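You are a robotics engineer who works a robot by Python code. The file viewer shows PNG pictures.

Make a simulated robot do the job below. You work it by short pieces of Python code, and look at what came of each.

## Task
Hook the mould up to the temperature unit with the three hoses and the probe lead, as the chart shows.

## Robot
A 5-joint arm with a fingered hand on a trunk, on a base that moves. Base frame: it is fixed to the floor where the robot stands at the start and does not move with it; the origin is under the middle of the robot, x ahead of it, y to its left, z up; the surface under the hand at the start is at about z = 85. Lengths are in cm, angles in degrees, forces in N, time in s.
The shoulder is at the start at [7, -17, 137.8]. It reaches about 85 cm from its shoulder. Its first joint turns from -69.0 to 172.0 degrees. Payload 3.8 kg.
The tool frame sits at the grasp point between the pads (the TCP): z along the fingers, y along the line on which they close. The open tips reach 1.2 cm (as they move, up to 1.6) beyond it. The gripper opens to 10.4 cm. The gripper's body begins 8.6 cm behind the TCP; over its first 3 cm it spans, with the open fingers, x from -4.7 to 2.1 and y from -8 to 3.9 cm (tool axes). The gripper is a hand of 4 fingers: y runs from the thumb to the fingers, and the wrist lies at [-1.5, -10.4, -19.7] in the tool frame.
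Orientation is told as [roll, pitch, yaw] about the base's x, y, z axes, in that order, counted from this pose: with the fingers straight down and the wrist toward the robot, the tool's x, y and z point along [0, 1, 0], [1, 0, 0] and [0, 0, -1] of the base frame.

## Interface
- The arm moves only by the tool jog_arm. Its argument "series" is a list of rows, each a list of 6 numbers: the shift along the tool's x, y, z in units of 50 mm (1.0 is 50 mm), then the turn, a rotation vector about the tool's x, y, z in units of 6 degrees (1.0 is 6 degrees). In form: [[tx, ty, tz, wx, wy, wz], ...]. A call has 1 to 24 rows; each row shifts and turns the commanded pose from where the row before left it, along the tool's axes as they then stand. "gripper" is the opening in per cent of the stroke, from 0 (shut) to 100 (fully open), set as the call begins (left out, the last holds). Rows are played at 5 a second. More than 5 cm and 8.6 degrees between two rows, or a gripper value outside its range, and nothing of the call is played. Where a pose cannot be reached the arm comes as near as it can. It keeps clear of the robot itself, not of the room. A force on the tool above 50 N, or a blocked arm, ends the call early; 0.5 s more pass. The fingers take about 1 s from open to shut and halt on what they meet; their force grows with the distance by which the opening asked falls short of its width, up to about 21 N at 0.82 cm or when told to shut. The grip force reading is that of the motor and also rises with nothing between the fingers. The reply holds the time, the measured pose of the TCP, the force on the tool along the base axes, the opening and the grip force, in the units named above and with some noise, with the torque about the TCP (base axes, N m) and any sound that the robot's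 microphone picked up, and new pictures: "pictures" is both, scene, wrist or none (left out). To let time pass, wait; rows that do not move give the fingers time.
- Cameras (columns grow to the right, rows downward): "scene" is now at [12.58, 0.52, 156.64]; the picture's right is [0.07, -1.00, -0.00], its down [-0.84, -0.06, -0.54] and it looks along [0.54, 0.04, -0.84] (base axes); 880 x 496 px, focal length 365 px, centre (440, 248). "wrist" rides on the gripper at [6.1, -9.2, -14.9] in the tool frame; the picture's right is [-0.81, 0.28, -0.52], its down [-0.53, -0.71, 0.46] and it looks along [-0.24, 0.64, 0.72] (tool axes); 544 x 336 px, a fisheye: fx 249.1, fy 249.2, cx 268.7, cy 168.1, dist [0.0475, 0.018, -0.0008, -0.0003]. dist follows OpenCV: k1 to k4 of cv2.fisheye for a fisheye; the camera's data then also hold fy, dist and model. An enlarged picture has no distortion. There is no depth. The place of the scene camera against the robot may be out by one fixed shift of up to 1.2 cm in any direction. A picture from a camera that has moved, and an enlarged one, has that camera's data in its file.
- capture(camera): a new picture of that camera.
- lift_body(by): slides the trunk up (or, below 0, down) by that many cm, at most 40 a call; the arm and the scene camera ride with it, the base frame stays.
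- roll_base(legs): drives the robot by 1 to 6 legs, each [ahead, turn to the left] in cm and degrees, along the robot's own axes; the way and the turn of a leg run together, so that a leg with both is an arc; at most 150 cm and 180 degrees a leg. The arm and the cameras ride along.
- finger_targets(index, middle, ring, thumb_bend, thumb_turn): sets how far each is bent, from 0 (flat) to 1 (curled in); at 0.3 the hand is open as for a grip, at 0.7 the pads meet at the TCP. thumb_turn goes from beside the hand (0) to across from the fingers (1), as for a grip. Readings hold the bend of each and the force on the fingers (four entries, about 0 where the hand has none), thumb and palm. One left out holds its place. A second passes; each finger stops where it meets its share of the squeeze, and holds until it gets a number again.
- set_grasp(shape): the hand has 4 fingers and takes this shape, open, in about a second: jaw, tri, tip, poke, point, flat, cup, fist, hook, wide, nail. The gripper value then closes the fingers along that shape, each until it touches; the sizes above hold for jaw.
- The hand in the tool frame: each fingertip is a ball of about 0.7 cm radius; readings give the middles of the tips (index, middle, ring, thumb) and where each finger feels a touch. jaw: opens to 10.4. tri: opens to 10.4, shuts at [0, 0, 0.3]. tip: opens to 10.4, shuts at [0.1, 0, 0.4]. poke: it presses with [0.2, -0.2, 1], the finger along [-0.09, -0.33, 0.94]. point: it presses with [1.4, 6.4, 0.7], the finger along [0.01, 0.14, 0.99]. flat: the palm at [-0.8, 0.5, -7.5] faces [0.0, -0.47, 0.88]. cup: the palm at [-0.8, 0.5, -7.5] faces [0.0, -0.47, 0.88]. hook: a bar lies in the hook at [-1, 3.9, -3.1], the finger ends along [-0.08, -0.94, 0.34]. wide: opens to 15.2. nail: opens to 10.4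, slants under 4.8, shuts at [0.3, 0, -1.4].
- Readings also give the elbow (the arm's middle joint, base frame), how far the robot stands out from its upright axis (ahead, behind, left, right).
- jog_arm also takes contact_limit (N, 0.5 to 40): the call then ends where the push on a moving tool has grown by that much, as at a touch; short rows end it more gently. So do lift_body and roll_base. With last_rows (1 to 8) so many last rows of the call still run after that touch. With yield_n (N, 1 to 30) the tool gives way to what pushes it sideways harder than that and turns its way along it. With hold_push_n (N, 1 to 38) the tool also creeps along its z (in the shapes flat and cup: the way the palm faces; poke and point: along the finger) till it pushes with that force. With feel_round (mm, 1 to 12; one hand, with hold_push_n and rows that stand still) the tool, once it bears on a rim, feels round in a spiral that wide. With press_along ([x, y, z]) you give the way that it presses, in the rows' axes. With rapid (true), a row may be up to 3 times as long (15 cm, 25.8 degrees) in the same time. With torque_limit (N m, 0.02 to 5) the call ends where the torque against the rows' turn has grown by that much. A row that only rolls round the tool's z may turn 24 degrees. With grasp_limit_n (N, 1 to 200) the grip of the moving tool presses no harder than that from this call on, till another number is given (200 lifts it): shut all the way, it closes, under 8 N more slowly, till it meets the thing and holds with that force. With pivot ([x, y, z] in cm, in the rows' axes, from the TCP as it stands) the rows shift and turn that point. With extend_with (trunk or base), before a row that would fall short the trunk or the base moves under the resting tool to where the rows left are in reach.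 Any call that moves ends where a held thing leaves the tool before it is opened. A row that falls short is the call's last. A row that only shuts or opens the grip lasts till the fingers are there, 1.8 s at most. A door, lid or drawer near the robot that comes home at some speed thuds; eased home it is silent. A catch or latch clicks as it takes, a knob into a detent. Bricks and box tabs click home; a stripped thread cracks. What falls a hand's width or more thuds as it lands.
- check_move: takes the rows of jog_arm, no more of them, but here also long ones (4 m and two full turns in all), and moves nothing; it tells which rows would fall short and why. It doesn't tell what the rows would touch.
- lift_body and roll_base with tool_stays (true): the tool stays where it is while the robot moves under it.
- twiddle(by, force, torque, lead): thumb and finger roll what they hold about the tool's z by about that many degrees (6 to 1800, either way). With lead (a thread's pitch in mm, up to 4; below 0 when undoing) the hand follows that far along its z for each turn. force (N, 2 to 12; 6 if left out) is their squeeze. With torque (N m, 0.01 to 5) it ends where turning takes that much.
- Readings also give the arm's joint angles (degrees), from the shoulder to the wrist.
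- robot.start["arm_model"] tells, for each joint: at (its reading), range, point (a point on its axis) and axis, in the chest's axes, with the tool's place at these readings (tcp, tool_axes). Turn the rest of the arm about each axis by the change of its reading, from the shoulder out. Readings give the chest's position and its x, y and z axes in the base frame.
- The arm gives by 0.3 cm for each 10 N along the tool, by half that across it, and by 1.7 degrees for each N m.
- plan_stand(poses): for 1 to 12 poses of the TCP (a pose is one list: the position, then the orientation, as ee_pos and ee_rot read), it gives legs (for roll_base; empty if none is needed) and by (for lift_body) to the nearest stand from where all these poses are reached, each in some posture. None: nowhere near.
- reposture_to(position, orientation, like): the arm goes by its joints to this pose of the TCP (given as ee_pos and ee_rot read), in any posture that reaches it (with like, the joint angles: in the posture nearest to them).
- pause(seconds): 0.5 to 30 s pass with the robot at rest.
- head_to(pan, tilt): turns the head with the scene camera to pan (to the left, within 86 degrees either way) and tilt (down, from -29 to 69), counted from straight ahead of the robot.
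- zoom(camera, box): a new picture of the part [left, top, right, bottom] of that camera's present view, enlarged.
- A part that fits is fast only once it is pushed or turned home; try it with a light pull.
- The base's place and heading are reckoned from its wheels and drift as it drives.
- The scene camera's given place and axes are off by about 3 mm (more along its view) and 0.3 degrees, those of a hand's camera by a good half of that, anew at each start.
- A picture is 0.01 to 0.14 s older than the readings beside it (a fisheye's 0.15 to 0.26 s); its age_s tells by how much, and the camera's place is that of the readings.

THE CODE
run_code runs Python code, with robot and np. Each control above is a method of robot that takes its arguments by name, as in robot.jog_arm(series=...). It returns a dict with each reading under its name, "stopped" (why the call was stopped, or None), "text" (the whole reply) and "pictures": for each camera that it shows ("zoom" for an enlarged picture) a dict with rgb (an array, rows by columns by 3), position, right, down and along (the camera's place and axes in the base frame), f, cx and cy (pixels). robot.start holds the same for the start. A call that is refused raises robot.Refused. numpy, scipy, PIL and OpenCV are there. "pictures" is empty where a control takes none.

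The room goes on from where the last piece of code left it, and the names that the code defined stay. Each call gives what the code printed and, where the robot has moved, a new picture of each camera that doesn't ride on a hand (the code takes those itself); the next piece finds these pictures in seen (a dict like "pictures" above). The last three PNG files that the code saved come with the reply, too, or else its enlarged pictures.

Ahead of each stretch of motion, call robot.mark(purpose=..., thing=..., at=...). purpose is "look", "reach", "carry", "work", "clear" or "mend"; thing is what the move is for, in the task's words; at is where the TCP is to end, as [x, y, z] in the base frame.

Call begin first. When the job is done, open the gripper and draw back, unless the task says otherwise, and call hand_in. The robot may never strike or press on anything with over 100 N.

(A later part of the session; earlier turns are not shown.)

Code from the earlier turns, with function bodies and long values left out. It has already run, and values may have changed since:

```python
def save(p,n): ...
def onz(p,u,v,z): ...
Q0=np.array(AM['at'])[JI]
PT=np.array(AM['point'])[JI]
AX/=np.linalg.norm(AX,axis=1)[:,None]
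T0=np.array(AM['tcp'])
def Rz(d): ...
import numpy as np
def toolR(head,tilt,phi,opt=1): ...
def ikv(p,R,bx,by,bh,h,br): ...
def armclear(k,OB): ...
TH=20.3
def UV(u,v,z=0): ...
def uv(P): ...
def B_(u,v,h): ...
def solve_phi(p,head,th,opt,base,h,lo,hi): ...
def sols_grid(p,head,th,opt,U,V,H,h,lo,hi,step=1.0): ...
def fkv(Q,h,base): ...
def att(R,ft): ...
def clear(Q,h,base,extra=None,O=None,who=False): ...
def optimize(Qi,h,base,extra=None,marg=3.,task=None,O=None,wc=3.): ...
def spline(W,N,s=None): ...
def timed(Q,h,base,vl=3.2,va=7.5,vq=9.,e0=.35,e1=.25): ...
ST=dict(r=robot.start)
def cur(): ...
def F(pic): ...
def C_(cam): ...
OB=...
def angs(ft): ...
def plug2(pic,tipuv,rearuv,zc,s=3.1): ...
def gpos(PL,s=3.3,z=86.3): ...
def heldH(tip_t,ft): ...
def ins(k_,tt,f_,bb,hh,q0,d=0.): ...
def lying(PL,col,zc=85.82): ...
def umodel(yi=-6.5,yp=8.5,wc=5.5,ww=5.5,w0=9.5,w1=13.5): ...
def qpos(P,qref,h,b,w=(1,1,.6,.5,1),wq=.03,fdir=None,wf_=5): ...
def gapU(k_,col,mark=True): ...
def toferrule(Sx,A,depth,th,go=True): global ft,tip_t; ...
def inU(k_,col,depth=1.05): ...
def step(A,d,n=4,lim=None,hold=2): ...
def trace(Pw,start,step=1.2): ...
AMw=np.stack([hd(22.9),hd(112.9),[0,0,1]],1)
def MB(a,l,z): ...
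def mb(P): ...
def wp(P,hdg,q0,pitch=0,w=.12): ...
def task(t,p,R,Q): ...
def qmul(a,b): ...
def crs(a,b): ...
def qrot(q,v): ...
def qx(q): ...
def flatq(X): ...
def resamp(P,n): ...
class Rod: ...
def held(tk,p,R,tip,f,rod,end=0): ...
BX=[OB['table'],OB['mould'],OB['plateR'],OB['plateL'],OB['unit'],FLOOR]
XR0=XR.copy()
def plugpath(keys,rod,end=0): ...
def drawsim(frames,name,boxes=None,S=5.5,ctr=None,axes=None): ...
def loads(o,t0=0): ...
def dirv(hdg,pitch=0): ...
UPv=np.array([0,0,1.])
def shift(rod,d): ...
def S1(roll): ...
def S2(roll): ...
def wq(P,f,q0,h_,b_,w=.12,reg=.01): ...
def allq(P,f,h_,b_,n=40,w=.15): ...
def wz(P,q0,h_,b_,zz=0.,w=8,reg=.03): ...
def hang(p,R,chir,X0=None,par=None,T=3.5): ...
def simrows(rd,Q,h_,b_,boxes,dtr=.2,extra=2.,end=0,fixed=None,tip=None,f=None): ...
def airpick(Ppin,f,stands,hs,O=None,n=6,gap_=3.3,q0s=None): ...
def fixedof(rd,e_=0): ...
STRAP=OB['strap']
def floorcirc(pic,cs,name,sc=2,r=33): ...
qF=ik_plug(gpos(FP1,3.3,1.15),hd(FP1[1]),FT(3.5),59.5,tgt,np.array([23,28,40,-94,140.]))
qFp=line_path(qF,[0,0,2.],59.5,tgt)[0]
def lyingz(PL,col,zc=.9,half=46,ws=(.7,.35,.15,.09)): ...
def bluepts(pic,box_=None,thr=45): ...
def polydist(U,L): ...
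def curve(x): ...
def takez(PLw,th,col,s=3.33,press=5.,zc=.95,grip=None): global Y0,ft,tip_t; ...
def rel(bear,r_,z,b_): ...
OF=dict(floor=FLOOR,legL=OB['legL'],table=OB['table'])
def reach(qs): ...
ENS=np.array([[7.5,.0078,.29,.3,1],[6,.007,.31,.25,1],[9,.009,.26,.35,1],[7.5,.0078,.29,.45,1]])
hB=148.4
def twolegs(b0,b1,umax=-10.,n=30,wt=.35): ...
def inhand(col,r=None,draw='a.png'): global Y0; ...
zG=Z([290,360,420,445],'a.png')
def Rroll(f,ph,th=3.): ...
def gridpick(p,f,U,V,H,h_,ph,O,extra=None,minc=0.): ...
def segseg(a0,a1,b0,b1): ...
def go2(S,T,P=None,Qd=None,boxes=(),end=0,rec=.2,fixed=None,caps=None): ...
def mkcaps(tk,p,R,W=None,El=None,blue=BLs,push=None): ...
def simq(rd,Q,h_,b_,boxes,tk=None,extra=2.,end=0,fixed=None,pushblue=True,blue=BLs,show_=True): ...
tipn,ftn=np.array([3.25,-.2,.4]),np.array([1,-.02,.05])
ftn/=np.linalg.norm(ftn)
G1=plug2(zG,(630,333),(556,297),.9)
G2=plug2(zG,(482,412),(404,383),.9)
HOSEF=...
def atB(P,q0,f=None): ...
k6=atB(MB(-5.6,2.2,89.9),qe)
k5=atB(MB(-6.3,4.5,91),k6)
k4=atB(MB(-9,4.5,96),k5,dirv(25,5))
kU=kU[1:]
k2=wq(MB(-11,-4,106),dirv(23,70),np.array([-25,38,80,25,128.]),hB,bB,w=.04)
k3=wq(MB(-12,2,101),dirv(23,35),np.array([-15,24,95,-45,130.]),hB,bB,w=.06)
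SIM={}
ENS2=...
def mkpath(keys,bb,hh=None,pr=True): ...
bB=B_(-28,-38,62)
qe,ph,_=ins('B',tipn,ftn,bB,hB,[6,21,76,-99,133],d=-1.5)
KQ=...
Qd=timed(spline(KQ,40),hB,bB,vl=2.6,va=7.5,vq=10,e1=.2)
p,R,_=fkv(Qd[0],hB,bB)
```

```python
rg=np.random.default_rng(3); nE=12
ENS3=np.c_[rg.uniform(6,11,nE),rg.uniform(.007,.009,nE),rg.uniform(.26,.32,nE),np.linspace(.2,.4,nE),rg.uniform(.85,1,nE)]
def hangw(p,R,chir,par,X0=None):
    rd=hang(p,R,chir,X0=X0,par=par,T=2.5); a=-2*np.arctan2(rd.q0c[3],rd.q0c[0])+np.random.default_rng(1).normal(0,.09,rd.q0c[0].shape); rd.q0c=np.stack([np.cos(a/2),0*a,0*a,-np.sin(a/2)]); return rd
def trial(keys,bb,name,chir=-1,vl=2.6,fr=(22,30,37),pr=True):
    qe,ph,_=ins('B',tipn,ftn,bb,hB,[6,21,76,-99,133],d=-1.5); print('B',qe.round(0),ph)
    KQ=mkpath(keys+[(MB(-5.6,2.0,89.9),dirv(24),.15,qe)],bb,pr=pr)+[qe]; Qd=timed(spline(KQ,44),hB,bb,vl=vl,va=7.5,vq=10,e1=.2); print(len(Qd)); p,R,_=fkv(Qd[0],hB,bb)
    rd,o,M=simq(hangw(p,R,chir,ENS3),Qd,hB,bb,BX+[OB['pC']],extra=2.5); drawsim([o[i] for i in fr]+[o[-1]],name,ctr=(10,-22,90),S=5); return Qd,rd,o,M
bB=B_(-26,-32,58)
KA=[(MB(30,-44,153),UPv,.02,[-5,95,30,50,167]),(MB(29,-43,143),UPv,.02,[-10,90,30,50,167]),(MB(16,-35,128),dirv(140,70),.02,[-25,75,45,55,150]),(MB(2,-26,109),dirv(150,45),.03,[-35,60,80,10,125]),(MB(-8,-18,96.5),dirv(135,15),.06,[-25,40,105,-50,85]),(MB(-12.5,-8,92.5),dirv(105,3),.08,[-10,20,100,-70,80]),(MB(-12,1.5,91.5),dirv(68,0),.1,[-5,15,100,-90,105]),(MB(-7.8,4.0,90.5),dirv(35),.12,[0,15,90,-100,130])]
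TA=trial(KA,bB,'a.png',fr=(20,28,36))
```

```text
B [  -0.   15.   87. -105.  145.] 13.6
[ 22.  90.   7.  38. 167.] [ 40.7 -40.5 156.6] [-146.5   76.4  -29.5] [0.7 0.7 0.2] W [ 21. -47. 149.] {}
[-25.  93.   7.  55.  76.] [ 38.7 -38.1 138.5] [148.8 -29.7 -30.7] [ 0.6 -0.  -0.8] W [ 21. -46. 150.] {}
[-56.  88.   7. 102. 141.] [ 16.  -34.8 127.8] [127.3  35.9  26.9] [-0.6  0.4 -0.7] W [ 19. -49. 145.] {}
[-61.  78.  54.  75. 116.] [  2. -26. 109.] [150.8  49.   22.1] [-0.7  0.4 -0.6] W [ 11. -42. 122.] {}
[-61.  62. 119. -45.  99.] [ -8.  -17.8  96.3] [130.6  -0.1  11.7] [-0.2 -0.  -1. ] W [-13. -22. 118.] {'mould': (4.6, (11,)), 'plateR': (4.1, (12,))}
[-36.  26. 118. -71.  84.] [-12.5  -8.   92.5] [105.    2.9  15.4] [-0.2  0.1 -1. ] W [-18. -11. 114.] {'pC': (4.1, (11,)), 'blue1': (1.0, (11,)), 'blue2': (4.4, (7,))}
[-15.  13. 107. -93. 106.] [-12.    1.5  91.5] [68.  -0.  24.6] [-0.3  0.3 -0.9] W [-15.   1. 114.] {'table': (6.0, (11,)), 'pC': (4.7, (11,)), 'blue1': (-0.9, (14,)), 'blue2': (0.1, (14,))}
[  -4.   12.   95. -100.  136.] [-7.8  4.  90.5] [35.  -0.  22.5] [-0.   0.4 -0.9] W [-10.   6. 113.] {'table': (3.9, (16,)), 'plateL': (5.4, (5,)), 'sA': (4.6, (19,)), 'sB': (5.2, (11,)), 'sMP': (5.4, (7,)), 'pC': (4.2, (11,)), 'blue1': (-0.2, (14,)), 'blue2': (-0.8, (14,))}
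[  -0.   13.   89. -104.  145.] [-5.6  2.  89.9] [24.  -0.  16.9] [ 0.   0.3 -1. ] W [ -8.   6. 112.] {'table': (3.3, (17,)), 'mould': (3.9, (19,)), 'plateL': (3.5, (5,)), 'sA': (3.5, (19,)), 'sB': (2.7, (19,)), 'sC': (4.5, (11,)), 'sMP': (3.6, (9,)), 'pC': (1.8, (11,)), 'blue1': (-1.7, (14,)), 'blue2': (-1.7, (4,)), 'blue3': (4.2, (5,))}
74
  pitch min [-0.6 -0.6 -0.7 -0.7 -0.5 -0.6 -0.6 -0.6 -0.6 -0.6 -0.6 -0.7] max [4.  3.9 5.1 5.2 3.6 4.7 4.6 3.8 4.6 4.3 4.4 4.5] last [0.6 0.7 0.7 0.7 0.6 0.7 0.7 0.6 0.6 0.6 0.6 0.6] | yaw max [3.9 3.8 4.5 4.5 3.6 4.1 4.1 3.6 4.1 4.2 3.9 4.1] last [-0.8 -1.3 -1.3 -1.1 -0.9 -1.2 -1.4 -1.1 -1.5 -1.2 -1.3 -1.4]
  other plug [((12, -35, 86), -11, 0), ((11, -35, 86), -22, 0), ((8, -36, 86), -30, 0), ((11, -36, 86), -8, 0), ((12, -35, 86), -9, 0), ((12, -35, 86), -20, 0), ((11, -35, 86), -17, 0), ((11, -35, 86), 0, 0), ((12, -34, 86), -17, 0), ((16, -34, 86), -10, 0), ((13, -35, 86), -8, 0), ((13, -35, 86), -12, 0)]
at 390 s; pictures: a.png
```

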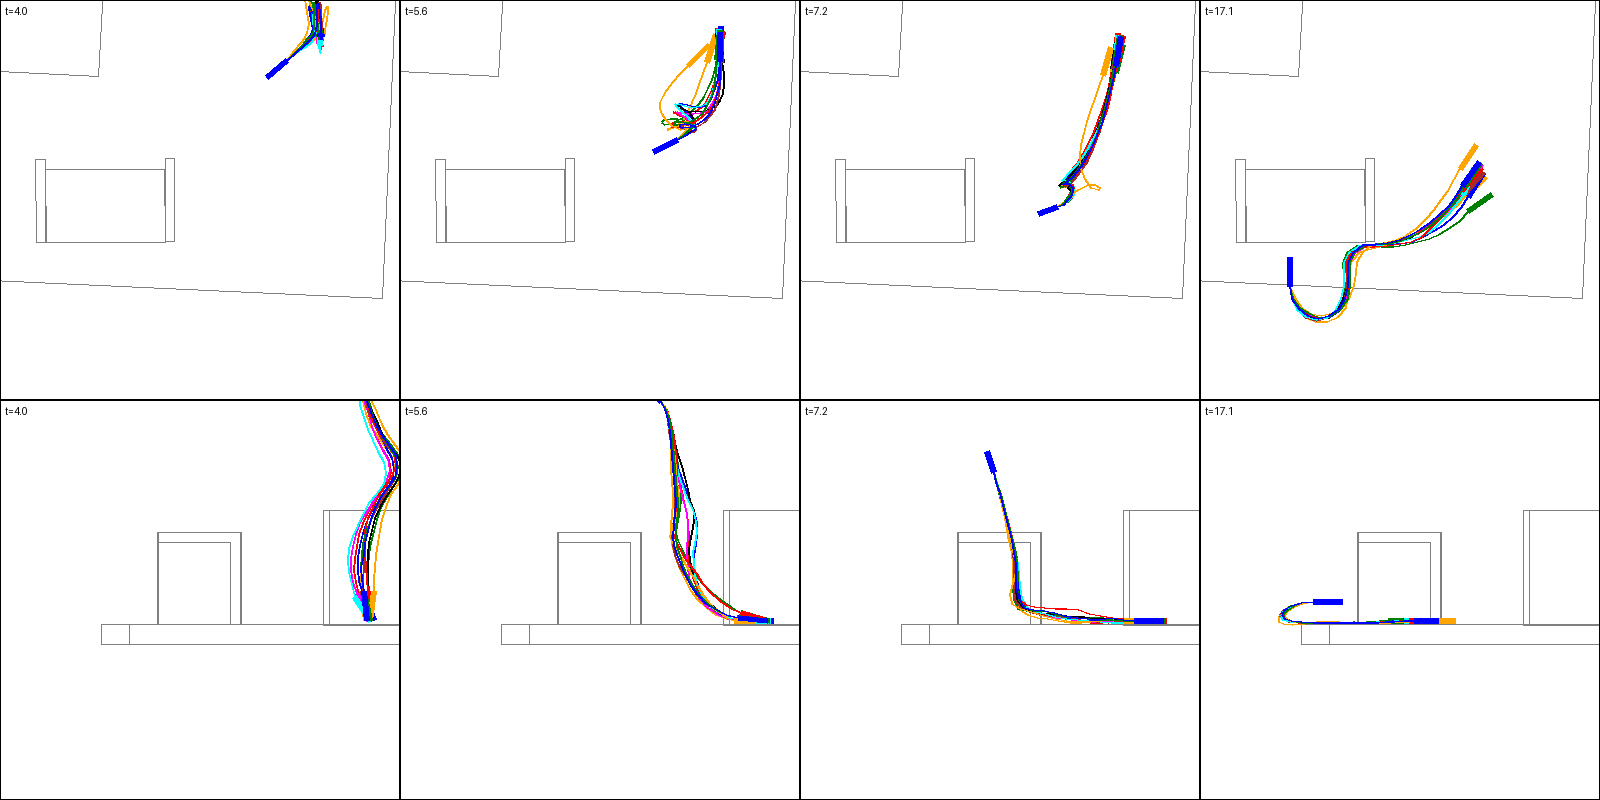

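```python
import inspect
print({k:(np.round(uv(v[0]),1).tolist(),round(float(v[0][2]),1),np.round(v[2],1).tolist()) for k,v in OB.items()})
print(ST['r']['text'])
print(np.round(HOSEF,1)); print(tipn,ftn,angs(ftn)); print(ENS,ENS2,ENS3)
s=C_('scene'); save(s,'s.png'); w=C_('wrist'); save(w,'w.png')
print(cur())
```

```text
{'table': ([49.2, -17.0], 83.1, [32.0, 61.0, 2.0]), 'mould': ([33.1, -21.9], 93.2, [7.3, 11.9, 8.2]), 'strap': ([33.0, -21.9], 102.0, [1.6, 4.0, 0.7]), 'plateL': ([33.5, -8.9], 94.2, [8.3, 1.0, 9.2]), 'plateR': ([34.8, -34.8], 94.2, [8.3, 1.0, 9.2]), 'unit': ([68.0, -7.4], 96.5, [9.0, 12.0, 11.5]), 'gauge': ([58.3, -13.6], 103.1, [0.6, 2.5, 2.5]), 'chart': ([35.3, 17.9], 98.4, [0.3, 21.0, 15.0]), 'foot': ([37.3, 18.2], 85.2, [9.5, 21.0, 0.2]), 'strut': ([39.8, 18.7], 95.1, [7.0, 4.0, 10.0]), 'wall': ([90.0, 0.0], 100.0, [7.0, 300.0, 100.0]), 'carton': ([47.0, -108.0], 90.0, [22.0, 22.0, 13.0]), 'pUP': ([55.7, 0.2], 90.9, [2.1, 0.6, 0.6]), 'sOUT': ([58.3, -8.3], 90.9, [0.6, 0.9, 0.9]), 'sIN': ([58.3, -14.8], 90.9, [0.6, 0.9, 0.9]), 'sA': ([24.5, -13.2], 89.5, [0.6, 0.9, 0.9]), 'sB': ([24.7, -19.2], 89.5, [0.6, 0.9, 0.9]), 'sC': ([25.0, -25.2], 89.5, [0.6, 0.9, 0.9]), 'sD': ([25.3, -31.2], 89.5, [0.6, 0.9, 0.9]), 'sMP': ([24.6, -16.2], 96.4, [0.6, 0.9, 0.9]), 'pC': ([22.8, -25.3], 89.5, [2.8, 0.8, 0.8]), 'pOUT': ([56.1, -8.3], 90.9, [2.8, 0.8, 0.8]), 'blue1': ([17.8, -23.7], 93.0, [2.2, 1.8, 4.0]), 'blue2': ([21.7, -20.5], 101.0, [4.0, 1.6, 3.5]), 'legL': ([21.0, 40.0], 42.0, [2.5, 2.5, 42.0]), 'legR': ([21.0, -74.0], 42.0, [2.5, 2.5, 42.0]), 'apron': ([49.0, -17.0], 79.0, [30.0, 58.0, 3.0]), 'blue3': ([33.1, -19.1], 106.0, [7.0, 1.6, 3.8])}
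time_s: 389.9
ee_pos: [-40.9, -8.81, 95.87]
ee_rot: [0.9, 39.5, 17.0]
force: [0.0, -0.6, -0.3]
torque: [-0.02, 0.0, -0.02]
finger_gap: 0.0
gripper_force: 21.2
shape: tri
bend: [0.72, 0.75, 1.0, 0.78, 1.0]
finger forces: [0.0, 0.1, 0.0, 0.0, 0.0, 0.0]
fingertips: [[0.94, 0.01, 0.27], [-1.01, -0.63, -0.23], [-2.49, -0.59, -6.36], [0.15, 0.69, -0.37]]
joint angles: [-38.6, -0.4, 0.0, 130.3, 0.0, -89.2, 157.3]
elbow: [-7.72, -12.46, 119.78]
trunk travel left (down, up): [-93.5, 0.5]
robot x, y, heading: [-21.8, -27.88, 173.9]
stands out: [27.2, 27.2, 30.9, 30.9]
chest position: [-21.43, -27.73, 148.08]
chest axes: [[-0.9945, 0.1049, 0.0001], [-0.1049, -0.9945, 0.0001], [0.0001, 0.0001, 1.0]]
head pan, tilt: [-40.0, 55.0]
heard: thud, thud, thud
stopped in leg 1: the held thing left the tool; the commanded pose is now the measured one
[[ -69.3   10.8]
 [ -75.4   10.9]
 [ -85.5   11.5]
 [ -92.3   14.2]
 [ -97.9   15.4]
 [-101.    14.8]
 [-101.8   11.8]
 [ -98.9    6.8]
 [ -92.8    2.6]
 [ -82.6    1.6]
 [ -76.6    2.2]]
[ 3.25 -0.2   0.4 ] [ 1.   -0.02  0.05] [ 2.9 -1.1]
[[7.5  0.01 0.29 0.3  1.  ]
 [6.   0.01 0.31 0.25 1.  ]
 [9.   0.01 0.26 0.35 1.  ]
 [7.5  0.01 0.29 0.45 1.  ]] [[ 7.5   0.01  0.29  0.3   1.  ]
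 [ 6.    0.01  0.31  0.22  1.  ]
 [ 9.5   0.01  0.26  0.3   1.  ]
 [ 7.5   0.01  0.29  0.2   1.  ]
 [11.    0.01  0.29  0.4   1.  ]
 [ 7.5   0.01  0.29  0.3   0.7 ]] [[ 6.43  0.01  0.31  0.2   0.89]
 [ 7.18  0.01  0.3   0.22  0.96]
 [10.01  0.01  0.29  0.24  0.96]
 [ 8.91  0.01  0.31  0.25  0.88]
 [ 6.47  0.01  0.26  0.27  0.97]
 [ 8.17  0.01  0.3   0.29  0.95]
 [ 8.4   0.01  0.28  0.31  0.95]
 [ 6.8   0.01  0.27  0.33  0.97]
 [ 9.67  0.01  0.3   0.35  0.91]
 [ 6.57  0.01  0.32  0.36  0.96]
 [ 7.96  0.01  0.27  0.38  0.98]
 [ 8.58  0.01  0.3   0.4   0.87]]
(array([-38.6,  -0.4, 130.3, -89.2, 157.3]), np.float64(148.08), array([-22.13, -27.37, 172.81]))
at 390 s; pictures: s.png, w.png
```

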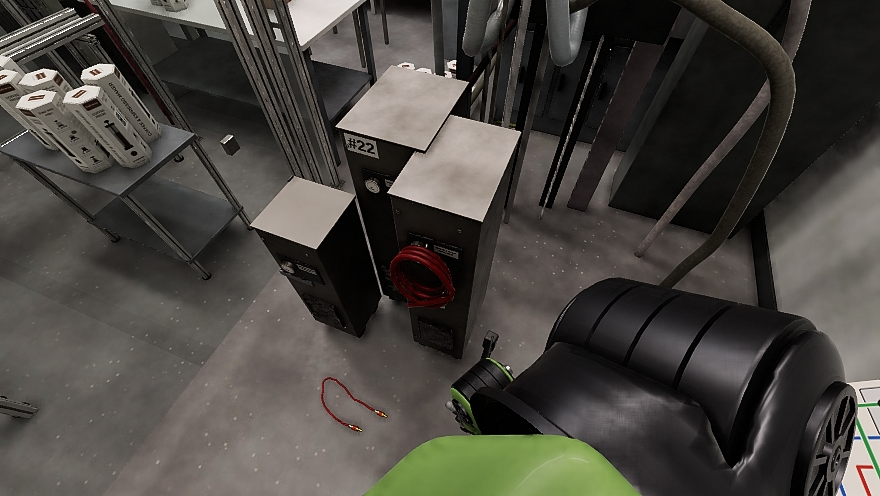

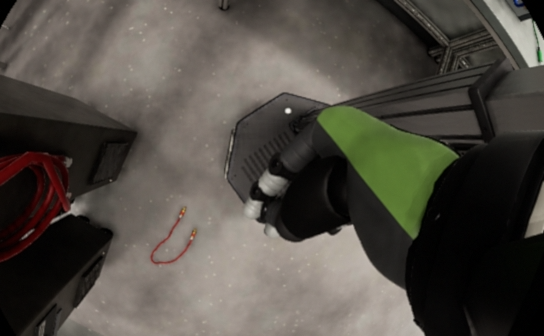

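```python
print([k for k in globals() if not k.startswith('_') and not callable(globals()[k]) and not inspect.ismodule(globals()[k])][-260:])
print(G2 if 'G2' in globals() else None, G1 if 'G1' in globals() else None)
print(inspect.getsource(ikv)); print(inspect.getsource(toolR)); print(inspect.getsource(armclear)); print(PT,AX,Q0,T0)
```

```text
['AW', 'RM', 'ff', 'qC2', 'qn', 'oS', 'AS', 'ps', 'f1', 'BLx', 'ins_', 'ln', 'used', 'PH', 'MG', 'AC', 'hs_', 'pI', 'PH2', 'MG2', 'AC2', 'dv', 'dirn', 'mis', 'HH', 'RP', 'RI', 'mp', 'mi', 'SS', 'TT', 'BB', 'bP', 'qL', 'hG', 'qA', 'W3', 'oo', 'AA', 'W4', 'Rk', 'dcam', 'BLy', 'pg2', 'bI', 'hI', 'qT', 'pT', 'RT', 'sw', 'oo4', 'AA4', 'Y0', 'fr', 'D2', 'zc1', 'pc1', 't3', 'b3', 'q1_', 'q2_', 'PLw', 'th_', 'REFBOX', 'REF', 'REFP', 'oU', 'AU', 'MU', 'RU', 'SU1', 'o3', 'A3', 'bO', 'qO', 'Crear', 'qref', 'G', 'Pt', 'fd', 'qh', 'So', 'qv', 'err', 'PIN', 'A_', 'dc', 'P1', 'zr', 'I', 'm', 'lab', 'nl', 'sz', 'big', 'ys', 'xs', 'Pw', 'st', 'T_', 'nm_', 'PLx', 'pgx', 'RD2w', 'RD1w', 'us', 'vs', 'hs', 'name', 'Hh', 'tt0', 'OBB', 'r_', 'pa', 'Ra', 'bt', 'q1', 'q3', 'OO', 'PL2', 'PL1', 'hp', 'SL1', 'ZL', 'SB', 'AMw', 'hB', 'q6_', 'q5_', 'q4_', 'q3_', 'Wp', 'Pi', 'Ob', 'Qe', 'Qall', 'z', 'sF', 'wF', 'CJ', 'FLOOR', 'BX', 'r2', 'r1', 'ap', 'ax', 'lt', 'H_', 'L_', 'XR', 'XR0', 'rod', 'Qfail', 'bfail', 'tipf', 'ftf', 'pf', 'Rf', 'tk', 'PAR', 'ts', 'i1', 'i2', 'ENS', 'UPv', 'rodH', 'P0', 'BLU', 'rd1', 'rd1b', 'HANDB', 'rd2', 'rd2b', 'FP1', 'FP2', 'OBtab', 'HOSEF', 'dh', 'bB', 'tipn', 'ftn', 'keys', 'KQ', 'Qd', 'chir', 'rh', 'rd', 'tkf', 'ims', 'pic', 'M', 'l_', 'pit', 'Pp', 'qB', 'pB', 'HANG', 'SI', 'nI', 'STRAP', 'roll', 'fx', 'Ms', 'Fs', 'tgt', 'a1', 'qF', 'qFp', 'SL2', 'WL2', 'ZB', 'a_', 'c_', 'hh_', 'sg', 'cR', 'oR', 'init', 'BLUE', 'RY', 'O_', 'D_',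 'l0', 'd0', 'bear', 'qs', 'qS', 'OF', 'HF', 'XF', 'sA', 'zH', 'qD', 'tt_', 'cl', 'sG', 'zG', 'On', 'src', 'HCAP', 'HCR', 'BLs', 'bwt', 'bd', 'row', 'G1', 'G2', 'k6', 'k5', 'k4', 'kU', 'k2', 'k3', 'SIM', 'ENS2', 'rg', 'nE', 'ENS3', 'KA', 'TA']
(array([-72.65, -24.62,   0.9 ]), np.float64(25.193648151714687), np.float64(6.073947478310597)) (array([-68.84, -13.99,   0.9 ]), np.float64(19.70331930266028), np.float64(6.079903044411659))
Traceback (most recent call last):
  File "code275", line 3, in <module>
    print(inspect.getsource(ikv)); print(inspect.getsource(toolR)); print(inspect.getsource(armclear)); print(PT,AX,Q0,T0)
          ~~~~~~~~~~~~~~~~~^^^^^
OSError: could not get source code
at 390 s; pictures: none, as the robot has not moved
```

```python
print(PT,AX,Q0,T0); print('earlier floor pick',qF,qFp); print({k:(np.round(uv(v[0]),1).tolist(),round(float(v[0][2]),1),np.round(v[2],1).tolist()) for k,v in OF.items()} if isinstance(OF,dict) else OF)
pg=gpos(G2,3.36,1.15); print(pg,uv(pg))
U,V,H,Hh=np.meshgrid(np.arange(-75,-17,3.),np.arange(-50,12,3.),np.arange(90,230,6.),np.array([57.,62,68]),indexing='ij')
hose=np.vstack([np.linspace(HOSEF[i],HOSEF[i+1],4) for i in range(len(HOSEF)-1)])
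dh=np.min(np.hypot(U[...,None]-hose[:,0],V[...,None]-hose[:,1]),-1); m=(dh>35)&(np.hypot(U-uv(pg)[0],V-uv(pg)[1])<70)
U,V,H,Hh,dh=U[m],V[m],H[m],Hh[m],dh[m]; print(len(U))
PH,MG,AC=sols_grid(pg,G2[1],3.5,1,U,V,H,Hh,-3,4)
ok=MG>8; print(ok.sum())
cost=np.hypot(U+30.25,V+18)+.3*np.abs(H-152.5)
for i in np.argsort(np.where(ok,cost,1e9))[:30]:
    s=solve_phi(pg,G2[1],3.5,1,B_(U[i],V[i],H[i]),Hh[i],-3,4); print(U[i],V[i],H[i],Hh[i],PH[i],MG[i].round(0),dh[i].round(0),[(x['q'].round(0),round(x['slope'],2)) for x in s])
```

```text
[[  7.   -10.01   0.01]
 [  7.   -16.92   0.01]
 [ 13.02 -50.46   0.85]
 [ 25.78 -35.72 -19.95]
 [ 29.09 -35.72 -24.34]] [[ 0.   -1.    0.  ]
 [-0.6   0.    0.8 ]
 [ 0.79  0.16  0.59]
 [ 0.79  0.16  0.59]
 [ 0.6   0.   -0.8 ]] [-52.98  98.99 127.55 -37.53  98.99] [ 36.23 -34.22 -39.67]
earlier floor pick [ 23.13  28.66  40.51 -94.29 139.25] [ 21.17  29.43  47.28 -99.97 139.21]
{'floor': ([0.0, 0.0], -5.0, [300.0, 300.0, 5.0]), 'legL': ([21.0, 40.0], 42.0, [2.5, 2.5, 42.0]), 'table': ([49.2, -17.0], 83.1, [32.0, 61.0, 2.0])}
[-75.69 -26.05   1.15] [-80.02   1.82]
17352
6
-66.0 -35.0 114.0 62.0 3.0 9.0 39.0 [(array([  26.,  -15.,   43., -101., -149.]), np.float64(-0.86))]
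-69.0 -35.0 114.0 62.0 3.0 10.0 38.0 [(array([  21.,  -13.,   53., -105., -152.]), np.float64(-0.76))]
-69.0 -41.0 108.0 57.0 1.0 9.0 44.0 [(array([  36.,  -14.,   36., -106., -154.]), np.float64(-0.84))]
-72.0 -35.0 108.0 62.0 -3.0 10.0 37.0 [(array([  27.,  -13.,   40., -105., -156.]), np.float64(-0.75))]
-72.0 -38.0 108.0 62.0 1.0 11.0 40.0 [(array([  31.,  -12.,   34., -100., -156.]), np.float64(-0.77))]
-75.0 -38.0 108.0 62.0 1.0 10.0 40.0 [(array([  26.,  -10.,   44., -105., -158.]), np.float64(-0.6))]
-18.0 10.0 198.0 68.0 nan -99.0 51.0 []
-18.0 10.0 204.0 57.0 nan -99.0 51.0 []
-18.0 10.0 204.0 62.0 nan -99.0 51.0 []
-18.0 10.0 204.0 68.0 nan -99.0 51.0 []
-18.0 10.0 210.0 57.0 nan -99.0 51.0 []
-18.0 10.0 210.0 62.0 nan -99.0 51.0 []
-18.0 10.0 210.0 68.0 nan -99.0 51.0 []
-18.0 10.0 216.0 57.0 nan -99.0 51.0 []
-18.0 10.0 186.0 57.0 nan -99.0 51.0 []
-18.0 10.0 186.0 62.0 nan -99.0 51.0 []
-18.0 10.0 186.0 68.0 nan -99.0 51.0 []
-18.0 10.0 192.0 57.0 nan -99.0 51.0 []
-18.0 10.0 192.0 62.0 nan -99.0 51.0 []
-18.0 10.0 192.0 68.0 nan -99.0 51.0 []
-18.0 10.0 198.0 57.0 nan -99.0 51.0 []
-18.0 10.0 198.0 62.0 nan -99.0 51.0 []
-18.0 10.0 168.0 62.0 nan -99.0 51.0 []
-18.0 10.0 168.0 68.0 nan -99.0 51.0 []
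-18.0 10.0 174.0 57.0 nan -99.0 51.0 []
-18.0 10.0 174.0 62.0 nan -99.0 51.0 []
-18.0 10.0 174.0 68.0 nan -99.0 51.0 []
-18.0 10.0 180.0 57.0 nan -99.0 51.0 []
-18.0 10.0 180.0 62.0 nan -99.0 51.0 []
-18.0 10.0 180.0 68.0 nan -99.0 51.0 []
at 390 s; pictures: none, as the robot has not moved
```

```python
import time
def floorsearch(G,opt=1,hs=(56.,60,65,70)):
    pg=gpos(G,3.36,1.15); c=uv(pg); out=[]
    for h_ in hs:
        U,V,H=np.meshgrid(np.arange(-66,67,3.)+round(c[0]),np.arange(-66,67,3.)+round(c[1]),np.arange(0,360,6.),indexing='ij')
        dh=np.min(np.hypot(U[...,None]-hose[:,0],V[...,None]-hose[:,1]),-1); be=(np.degrees(np.arctan2(c[1]-V,c[0]-U))-H+180)%360-180
        m=(dh>34)&(np.hypot(U-c[0],V-c[1])<68)&((V<6)|(U>-20))&(be<45)&(be>-135)
        U,V,H,dh=U[m],V[m],H[m],dh[m]; PH,MG,AC=sols_grid(pg,G[1],3.5,opt,U,V,H,np.full(U.shape,h_),-3,4)
        for i in np.nonzero(MG>6)[0]: out.append((U[i],V[i],H[i],h_,PH[i],MG[i],dh[i]))
    return np.array(out)
t0=time.time(); FS2=floorsearch(G2); FS1=floorsearch(G1); print(time.time()-t0,len(FS2),len(FS1))
for G,FS in ((G2,FS2),(G1,FS1)):
    cost=np.hypot(FS[:,0]+30.25,FS[:,1]+18)+.3*np.abs((FS[:,2]-152.5+180)%360-180); print()
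    for i in np.argsort(cost)[:45:2]:
        x=FS[i]; s=solve_phi(gpos(G,3.36,1.15),G[1],3.5,1,B_(*x[:3]),x[3],-3,4); print(x.round(0),[(y['q'].round(0),round(y['slope'],2)) for y in s])
```

```text
2.995518207550049 189 81

[-35. -16. 276.  60.   3.   6.  44.] [(array([-60.,  28.,  29.,  66.,  31.]), np.float64(-0.37))]
[-65. -31. 114.  65.   1.   7.  35.] [(array([  26.,  -16.,   34.,  -94., -148.]), np.float64(-0.99))]
[-38.  -7. 276.  65.   2.   7.  36.] [(array([-59.,  29.,  48.,  46.,  32.]), np.float64(0.13))]
[-68. -31. 114.  65.   1.   9.  34.] [(array([  20.,  -14.,   45.,  -99., -151.]), np.float64(-0.83))]
[-35.  -1. 276.  65.  -1.  11.  36.] [(array([-56.,  33.,  50.,  44.,  36.]), np.float64(0.17))]
[-68. -40. 108.  56.   0.   6.  43.] [(array([  35.,  -16.,   38., -109., -152.]), np.float64(-0.87))]
[-71. -37. 108.  60.  -2.   8.  40.] [(array([  29.,  -14.,   40., -107., -155.]), np.float64(-0.77))]
[-74. -34. 108.  65.  -2.  12.  36.] [(array([  25.,  -12.,   37.,  -99., -157.]), np.float64(-0.71))]
[-74. -37. 108.  65.   2.   9.  39.] [(array([  29.,  -11.,   31.,  -95., -158.]), np.float64(-0.73))]
[-20.   5. 276.  56.  -1.  11.  50.] [(array([-54.,  50.,  34.,  59.,  53.]), np.float64(-0.24))]
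[-77. -34. 108.  65.  -1.  12.  36.] [(array([  20.,   -9.,   47., -103., -160.]), np.float64(-0.56))]
[-80. -34. 108.  65.   2.  10.  36.] [(array([  14.,   -7.,   57., -105., -162.]), np.float64(-0.47))]
[-116.  -25.   84.   65.   -1.    8.   36.] [(array([   8.,   13.,   62., -106.,  164.]), np.float64(0.61))]
[-116.  -28.   84.   65.    2.    8.   38.] [(array([  12.,   13.,   58., -103.,  164.]), np.float64(0.6))]
[-116.  -43.   90.   56.    2.    7.   51.] [(array([  35.,   16.,   39., -108.,  163.]), np.float64(0.74))]
[-119.  -25.   84.   70.    1.   10.   38.] [(array([ 16.,  14.,  38., -88., 162.]), np.float64(0.75))]
[-119.  -31.   84.   65.    3.   11.   43.] [(array([ 20.,  14.,  45., -97., 161.]), np.float64(0.72))]
[-119.  -43.   90.   56.    2.    9.   53.] [(array([  38.,   18.,   32., -104.,  161.]), np.float64(0.98))]
[-122.  -28.   84.   65.   -2.   13.   42.] [(array([ 20.,  17.,  41., -98., 159.]), np.float64(0.85))]
[-122.  -31.   84.   65.    2.   13.   44.] [(array([ 24.,  17.,  36., -94., 159.]), np.float64(0.89))]
[-122.  -34.   84.   60.    1.   11.   47.] [(array([  25.,   17.,   46., -105.,  158.]), np.float64(0.83))]
[-122.  -19.   78.   65.   -1.   11.   35.] [(array([   5.,   17.,   64., -103.,  158.]), np.float64(0.79))]
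[-125.  -28.   84.   65.   -2.    8.   43.] [(array([ 25.,  20.,  32., -93., 156.]), np.float64(1.08))]

[-28. -10. 270.  60.   3.   6.  46.] [(array([-61.,  31.,  33.,  62.,  33.]), np.float64(-0.28))]
[-34.  -4. 270.  65.   2.   6.  38.] [(array([-60.,  26.,  48.,  47.,  29.]), np.float64(0.1))]
[-31.  -1. 270.  65.  -1.  10.  40.] [(array([-56.,  29.,  44.,  51.,  32.]), np.float64(0.05))]
[-67. -34. 102.  56.   2.   7.  37.] [(array([  37.,  -14.,   37., -108., -155.]), np.float64(-0.79))]
[-25.   5. 276.  65.  -2.   7.  45.] [(array([-50.,  32.,  31.,  56.,  39.]), np.float64(-0.11)), (array([-52.,  33.,  37.,  51.,  40.]), np.float64(0.1))]
[-19.  17. 258.  56.  -3.  10.  51.] [(array([-56.,  63.,  75.,  26.,  56.]), np.float64(0.45))]
[-16.  14. 276.  60.   3.  11.  53.] [(array([-55.,  48.,  45.,  44.,  55.]), np.float64(0.36))]
[-16.  17. 276.  60.   2.  12.  54.] [(array([-55.,  49.,  48.,  41.,  57.]), np.float64(0.45))]
[-19.  23. 264.  56.   1.   9.  52.] [(array([-57.,  65.,  78.,  19.,  63.]), np.float64(0.72))]
[-16.  20. 276.  60.   0.  14.  54.] [(array([-53.,  50.,  50.,  39.,  58.]), np.float64(0.48))]
[-16.  23. 276.  60.  -2.  16.  55.] [(array([-50.,  51.,  50.,  39.,  58.]), np.float64(0.49))]
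[-19.  26. 276.  60.   1.  12.  53.] [(array([-54.,  54.,  64.,  25.,  61.]), np.float64(0.73))]
[-16.  26. 282.  60.   3.  13.  55.] [(array([-53.,  51.,  51.,  34.,  64.]), np.float64(0.7))]
[-13.  29. 276.  56.   0.  14.  59.] [(array([-52.,  60.,  55.,  34.,  68.]), np.float64(0.7))]
[-16.  32. 276.  56.   2.  11.  57.] [(array([-55.,  64.,  66.,  23.,  72.]), np.float64(0.9))]
[-19.  35. 276.  56.   2.  11.  56.] [(array([-55.,  65.,  73.,  15.,  73.]), np.float64(0.99))]
[-16.  32. 288.  60.   3.  15.  57.] [(array([-51.,  51.,  47.,  34.,  68.]), np.float64(0.81))]
[-13.  35. 282.  56.  -1.  16.  61.] [(array([-50.,  59.,  50.,  35.,  71.]), np.float64(0.8))]
[-16.  38. 282.  56.   1.  14.  60.] [(array([-52.,  63.,  61.,  24.,  75.]), np.float64(0.98))]
[-19.  41. 282.  56.   1.  14.  59.] [(array([-52.,  64.,  68.,  17.,  76.]), np.float64(1.07))]
[-16.  38. 294.  60.   1.  15.  60.] [(array([-47.,  50.,  37.,  38.,  71.]), np.float64(0.82))]
[-112.  -28.   84.   60.    2.    7.   36.] [(array([  32.,   14.,   36., -102.,  165.]), np.float64(0.72))]
[-13.  41. 294.  56.   1.  13.  64.] [(array([-48.,  55.,  35.,  41.,  77.]), np.float64(0.89))]
at 390 s; pictures: none, as the robot has not moved
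```

```python
def tbox(u0,u1,v0,v1,z0,z1): return (np.array(UV((u0+u1)/2,(v0+v1)/2,(z0+z1)/2)),Rz(TH),np.array([u1-u0,v1-v0,z1-z0])/2)
print(OB['legL'],tbox(18.5,23.5,37.5,42.5,0,84))
OF2=dict(OF); OF2.update(cab1=tbox(-73,-49,38,85,0,105),cab2=tbox(-127,-73,36,85,0,115),carton=OB['carton'],legR=OB['legR'],chart=OB['chart'])
pg=gpos(G2,3.36,1.15)
U,V,H,Hh=np.meshgrid(np.arange(-38,-19,2.),np.arange(-14,15,2.),np.arange(262,292,2.),np.array([56.,58,60,62,64,66]),indexing='ij')
PH,MG,AC=sols_grid(pg,G2[1],3.5,1,U,V,H,Hh,-2,3); ok=MG>8; print(ok.sum())
L=[]
for i in zip(*np.nonzero(ok)):
    for s in solve_phi(pg,G2[1],3.5,1,B_(U[i],V[i],H[i]),Hh[i],-2,3):
        L.append((U[i],V[i],H[i],Hh[i],s['phi'],s['marg'],s['slope'],*s['q'],clear(s['q'],Hh[i],B_(U[i],V[i],H[i]),O={k:v for k,v in OF2.items() if k!='floor'})))
L=np.array(L); np.set_printoptions(linewidth=200,suppress=True)
print(L[np.argsort(-L[:,5])][:40].round(1))
```

```text
(array([ 5.82, 44.8 , 42.  ]), array([[ 0.94, -0.35,  0.  ],
       [ 0.35,  0.94,  0.  ],
       [ 0.  ,  0.  ,  1.  ]]), array([ 2.5,  2.5, 42. ])) (array([ 5.82, 44.8 , 42.  ]), array([[ 0.94, -0.35,  0.  ],
       [ 0.35,  0.94,  0.  ],
       [ 0.  ,  0.  ,  1.  ]]), array([ 2.5,  2.5, 42. ]))
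188
[[-32.   10.  282.   66.   -1.7  17.1   0.3 -48.9  36.2  45.2  41.9  43.8  16.4]
 [-32.   14.  284.   66.   -0.5  17.1   0.5 -48.9  37.9  49.4  36.1  47.2  14.3]
 [-30.   14.  290.   66.    2.8  16.8   0.4 -48.3  36.4  38.8  41.5  50.7  18.3]
 [-32.    8.  282.   66.   -1.2  16.7   0.3 -49.3  35.2  43.   44.2  42.8  17.9]
 [-28.   14.  286.   64.    0.9  16.4   0.4 -49.6  40.7  42.1  42.2  51.6  16.9]
 [-28.   12.  284.   64.   -1.5  16.4   0.2 -47.9  39.5  38.4  47.1  48.7  17.7]
 [-26.   14.  282.   62.   -1.6  16.4   0.3 -49.6  44.6  43.3  44.3  52.2  15.8]
 [-32.    6.  282.   66.   -1.8  16.2   0.2 -48.6  33.7  38.2  48.8  41.3  18.6]
 [-32.   12.  284.   66.    0.8  15.7   0.4 -50.3  37.3  49.   36.7  46.6  15.6]
 [-28.   12.  286.   64.    1.9  15.4   0.4 -50.6  39.8  41.2  43.2  50.9  18.3]
 [-34.   14.  282.   66.   -0.3  15.3   0.5 -50.7  38.2  57.4  30.2  45.9  12.4]
 [-30.   14.  288.   66.    0.1  15.3   0.4 -46.3  36.5  37.3  44.1  48.8  17.7]
 [-32.   14.  286.   66.    2.3  15.2   0.5 -50.8  38.   50.7  33.5  49.1  15.1]
 [-32.    4.  284.   66.    1.8  15.2   0.2 -50.8  32.6  37.8  47.6  42.   19.8]
 [-30.   12.  280.   64.   -1.5  15.1   0.4 -50.9  41.5  51.   38.4  47.6  14.3]
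 [-28.   10.  286.   64.    2.4  15.    0.3 -51.   38.7  39.1  45.2  49.8  19.7]
 [-26.   12.  282.   62.   -0.2  14.9   0.3 -51.1  44.   43.1  44.7  51.8  17.1]
 [-36.   14.  280.   66.   -1.1  14.8   0.5 -51.2  37.7  63.   26.4  43.8  10.6]
 [-32.   10.  284.   66.    1.7  14.7   0.4 -51.3  36.4  47.9  37.9  45.9  17. ]
 [-34.   10.  280.   66.   -0.9  14.5   0.4 -51.5  36.7  54.7  34.7  42.9  14.2]
 [-26.    8.  282.   62.    0.3  14.5   0.2 -51.5  41.6  38.   49.8  49.4  19.3]
 [-30.   14.  282.   64.    0.3  14.4   0.5 -51.6  42.4  53.1  34.7  50.1  13.8]
 [-24.   14.  280.   60.   -0.8  14.3   0.3 -51.7  48.9  45.8  43.8  55.   15.6]
 [-32.    8.  284.   66.    2.4  14.1   0.4 -51.9  35.4  46.1  39.7  44.9  18.4]
 [-26.   10.  282.   62.    0.6  14.1   0.3 -51.9  43.1  41.6  46.2  50.9  18.5]
 [-32.    6.  284.   66.    2.6  14.1   0.3 -51.9  34.2  43.2  42.5  43.7  20. ]
 [-26.   14.  284.   62.    1.7  13.8   0.4 -52.2  44.9  45.3  41.2  54.4  16.6]
 [-34.   12.  282.   66.    1.1  13.8   0.5 -52.2  37.7  57.2  30.5  45.5  13.7]
 [-30.   10.  280.   64.   -0.3  13.8   0.4 -52.2  40.8  50.5  39.   47.   15.6]
 [-30.   12.  288.   66.    0.8  13.6   0.3 -47.   35.5  35.6  45.8  47.9  19.1]
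 [-34.   14.  284.   66.    2.5  13.6   0.6 -52.4  38.4  58.6  27.6  47.9  13.3]
 [-36.   10.  278.   66.   -1.6  13.6   0.4 -52.4  36.4  60.7  30.7  40.9  12.4]
 [-34.    8.  280.   66.    0.1  13.4   0.4 -52.6  36.   53.7  35.8  42.2  15.6]
 [-30.    4.  280.   64.    0.3  13.2   0.2 -52.8  37.3  42.3  47.3  43.5  19.3]
 [-32.   12.  278.   64.   -1.   13.1   0.5 -52.9  42.1  59.4  31.9  46.7  12.3]
 [-36.   12.  280.   66.    0.4  13.1   0.5 -52.9  37.3  63.   26.5  43.5  12. ]
 [-36.   -2.  278.   66.   -1.5  13.1   0.1 -52.9  29.6  41.2  50.5  34.1  18.7]
 [-38.   12.  278.   66.   -1.1  13.1   0.5 -52.9  36.3  67.3  24.2  40.9  10.2]
 [-34.    2.  280.   66.    0.5  13.1   0.2 -52.9  32.5  44.6  44.9  38.7  19.4]
 [-38.   14.  280.   66.    0.4  13.1   0.5 -52.9  37.1  68.8  20.7  43.3   9.9]]
at 390 s; pictures: none, as the robot has not moved
```

```python
print(XR0.round(1),np.linalg.norm(np.diff(XR0,axis=0),axis=1).round(2))
HW=np.array([UV(u,v,.6) for u,v in HOSEF[::-1]]); print(np.linalg.norm(np.diff(HW,axis=0),axis=1).sum())
bF=B_(-31,4,280)
for h_ in (62,63,64,65,66): print(h_,[(round(s['phi'],1),s['q'].round(0)) for s in solve_phi(pg,G2[1],3.5,1,bF,h_,-8,8)])
for q_ in ([-28,40,84,42,127],[-53,36,46,44,42],[-40,40,84,42,127],[-45,45,75,45,90],[-45,50,85,45,120],[10,90,7,79,167],[-21,72,15,95,156]):
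    p,R,k=fkv(np.array(q_,float),64.5,np.zeros(3)); print(q_,p.round(0),att(R,ftn),R[:,2].round(2),'W',k['W'].round(0),'El',k['El'].round(0))
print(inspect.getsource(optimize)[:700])
print(KA)
```

```text
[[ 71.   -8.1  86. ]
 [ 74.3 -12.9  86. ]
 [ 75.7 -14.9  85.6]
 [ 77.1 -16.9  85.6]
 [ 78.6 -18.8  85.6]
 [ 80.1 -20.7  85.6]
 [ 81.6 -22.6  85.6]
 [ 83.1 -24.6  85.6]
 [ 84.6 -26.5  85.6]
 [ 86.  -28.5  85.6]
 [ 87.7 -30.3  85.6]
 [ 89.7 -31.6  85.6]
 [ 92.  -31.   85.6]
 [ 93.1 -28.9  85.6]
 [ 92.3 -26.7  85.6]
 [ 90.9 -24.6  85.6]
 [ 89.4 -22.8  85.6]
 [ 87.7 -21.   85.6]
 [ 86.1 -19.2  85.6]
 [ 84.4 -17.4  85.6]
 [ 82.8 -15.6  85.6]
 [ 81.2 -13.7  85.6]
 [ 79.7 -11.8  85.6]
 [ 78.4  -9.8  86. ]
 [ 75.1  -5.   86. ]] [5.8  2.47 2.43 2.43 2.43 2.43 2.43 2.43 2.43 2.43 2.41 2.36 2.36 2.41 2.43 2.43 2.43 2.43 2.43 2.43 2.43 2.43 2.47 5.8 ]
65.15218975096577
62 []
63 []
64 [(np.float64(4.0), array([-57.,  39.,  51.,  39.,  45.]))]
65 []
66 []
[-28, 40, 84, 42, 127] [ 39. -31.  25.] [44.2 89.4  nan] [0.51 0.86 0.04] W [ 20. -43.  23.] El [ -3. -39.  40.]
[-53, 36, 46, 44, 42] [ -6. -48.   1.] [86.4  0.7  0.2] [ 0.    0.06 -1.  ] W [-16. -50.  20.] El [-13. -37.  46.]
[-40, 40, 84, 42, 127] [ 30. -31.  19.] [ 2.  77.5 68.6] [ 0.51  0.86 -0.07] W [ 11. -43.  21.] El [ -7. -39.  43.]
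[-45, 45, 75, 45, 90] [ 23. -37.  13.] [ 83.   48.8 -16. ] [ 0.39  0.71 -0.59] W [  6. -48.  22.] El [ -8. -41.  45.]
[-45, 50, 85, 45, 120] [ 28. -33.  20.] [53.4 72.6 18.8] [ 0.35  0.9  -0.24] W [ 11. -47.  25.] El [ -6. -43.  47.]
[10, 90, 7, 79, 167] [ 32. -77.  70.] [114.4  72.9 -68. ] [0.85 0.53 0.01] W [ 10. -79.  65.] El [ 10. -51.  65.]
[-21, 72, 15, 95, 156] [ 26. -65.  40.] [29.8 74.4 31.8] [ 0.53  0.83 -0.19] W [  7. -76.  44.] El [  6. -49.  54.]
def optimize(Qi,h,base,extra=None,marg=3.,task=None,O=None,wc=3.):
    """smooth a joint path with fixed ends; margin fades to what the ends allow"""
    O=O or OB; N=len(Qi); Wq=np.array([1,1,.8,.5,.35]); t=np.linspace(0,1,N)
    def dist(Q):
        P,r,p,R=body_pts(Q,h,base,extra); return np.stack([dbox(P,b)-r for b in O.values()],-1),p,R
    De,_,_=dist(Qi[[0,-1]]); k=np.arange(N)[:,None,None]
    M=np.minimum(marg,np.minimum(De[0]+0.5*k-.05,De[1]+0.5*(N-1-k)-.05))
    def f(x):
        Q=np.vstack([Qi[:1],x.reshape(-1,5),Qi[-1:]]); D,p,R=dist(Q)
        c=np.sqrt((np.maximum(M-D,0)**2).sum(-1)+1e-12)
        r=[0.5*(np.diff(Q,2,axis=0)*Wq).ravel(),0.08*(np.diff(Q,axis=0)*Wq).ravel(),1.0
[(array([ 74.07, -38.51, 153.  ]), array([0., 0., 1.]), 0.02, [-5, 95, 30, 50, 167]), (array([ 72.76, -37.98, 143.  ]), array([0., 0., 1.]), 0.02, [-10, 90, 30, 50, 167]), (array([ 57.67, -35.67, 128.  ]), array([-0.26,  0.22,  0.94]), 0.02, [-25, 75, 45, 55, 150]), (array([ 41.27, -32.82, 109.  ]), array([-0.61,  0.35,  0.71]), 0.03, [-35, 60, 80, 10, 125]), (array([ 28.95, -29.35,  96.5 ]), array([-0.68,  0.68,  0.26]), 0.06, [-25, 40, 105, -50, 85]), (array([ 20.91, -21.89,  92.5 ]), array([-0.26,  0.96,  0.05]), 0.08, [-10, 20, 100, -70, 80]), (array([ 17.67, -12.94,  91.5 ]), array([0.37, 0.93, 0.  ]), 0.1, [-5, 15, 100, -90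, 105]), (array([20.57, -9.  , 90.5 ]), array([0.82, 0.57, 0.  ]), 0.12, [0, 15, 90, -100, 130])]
at 390 s; pictures: none, as the robot has not moved
```

```python
for st in ((-26,-32,58),(-28,-38,62),(-22,-30,55)):
    bb=B_(*st); print(st, [np.round(x,0) for x in ins('B',tipn,ftn,bb,hB,[6,21,76,-99,133],d=-1.5)])
    for P_ in ((36,-38,152),(30,-38,152),(28,-36,140),(20,-33,126)):
        o=allq(MB(*P_),UPv,hB,bb,n=25,w=.08)
        print('  ',P_,[(x.round(0).tolist(),round(e,1),round(a)) for x,e,a in o])
```

```text
(-26, -32, 58) [array([  -0.,   15.,   87., -105.,  145.]), np.float64(14.0), np.float64(0.0)]
   (36, -38, 152) [([-8.0, 93.0, 63.0, -92.0, -167.0], np.float64(0.0), 7), ([164.0, 85.0, 7.0, -68.0, 15.0], np.float64(0.5), 13), ([10.0, 89.0, 64.0, -93.0, 167.0], np.float64(0.1), 10)]
   (30, -38, 152) [([9.0, 90.0, 69.0, -110.0, 167.0], np.float64(0.9), 11), ([165.0, 85.0, 15.0, -88.0, 11.0], np.float64(0.0), 15), ([-6.0, 93.0, 68.0, -110.0, -167.0], np.float64(0.5), 9)]
   (28, -36, 140) [([-24.0, 86.0, 76.0, -110.0, -147.0], np.float64(1.0), 12), ([-5.0, 83.0, 72.0, -110.0, 167.0], np.float64(2.8), 24), ([165.0, 95.0, 8.0, -89.0, 0.0], np.float64(0.0), 17)]
   (20, -33, 126) [([-61.0, 88.0, 99.0, -110.0, -112.0], np.float64(0.5), 9), ([165.0, 109.0, 7.0, -101.0, -17.0], np.float64(1.7), 15), ([-30.0, 77.0, 7.0, 93.0, 165.0], np.float64(0.8), 29)]
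(-28, -38, 62) [array([   8.,   15.,   77., -104.,  147.]), np.float64(13.0), np.float64(0.0)]
   (36, -38, 152) [([161.0, 84.0, 7.0, -66.0, 16.0], np.float64(0.5), 15), ([6.0, 90.0, 7.0, 49.0, -167.0], np.float64(3.9), 14), ([11.0, 89.0, 7.0, 47.0, 167.0], np.float64(3.9), 11), ([11.0, 89.0, 63.0, -91.0, 167.0], np.float64(0.1), 10), ([-8.0, 93.0, 62.0, -90.0, -167.0], np.float64(0.0), 7)]
   (30, -38, 152) [([-7.0, 93.0, 69.0, -110.0, -167.0], np.float64(0.0), 9), ([8.0, 90.0, 70.0, -110.0, 167.0], np.float64(0.4), 11), ([165.0, 85.0, 14.0, -86.0, 12.0], np.float64(0.0), 14)]
   (28, -36, 140) [([-20.0, 85.0, 76.0, -110.0, -153.0], np.float64(0.7), 8), ([165.0, 95.0, 7.0, -87.0, 0.0], np.float64(0.1), 17)]
   (20, -33, 126) [([-26.0, 76.0, 7.0, 91.0, 165.0], np.float64(0.7), 26), ([-54.0, 86.0, 99.0, -110.0, -121.0], np.float64(0.2), 6), ([-27.0, 74.0, 7.0, 93.0, -167.0], np.float64(0.5), 39), ([165.0, 108.0, 7.0, -100.0, -17.0], np.float64(2.8), 16)]
(-22, -30, 55) [array([  -8.,   12.,   97., -102.,  145.]), np.float64(19.0), np.float64(0.0)]
   (36, -38, 152) [([10.0, 90.0, 72.0, -104.0, 167.0], np.float64(0.1), 10), ([-7.0, 93.0, 70.0, -102.0, -167.0], np.float64(0.0), 8), ([165.0, 84.0, 7.0, -77.0, 12.0], np.float64(0.2), 14)]
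   (30, -38, 152) [([-8.0, 93.0, 72.0, -110.0, -150.0], np.float64(2.9), 23), ([165.0, 85.0, 15.0, -96.0, 10.0], np.float64(0.0), 16), ([10.0, 90.0, 72.0, -110.0, 167.0], np.float64(3.9), 11)]
   (28, -36, 140) [([165.0, 95.0, 7.0, -97.0, -2.0], np.float64(0.0), 17), ([-41.0, 91.0, 80.0, -110.0, -115.0], np.float64(2.4), 31)]
   (20, -33, 126) [([165.0, 110.0, 7.0, -108.0, -20.0], np.float64(2.4), 13), ([-26.0, 75.0, 7.0, 101.0, 160.0], np.float64(0.6), 22), ([-61.0, 88.0, 104.0, -110.0, -99.0], np.float64(1.9), 17)]
at 390 s; pictures: none, as the robot has not moved
```

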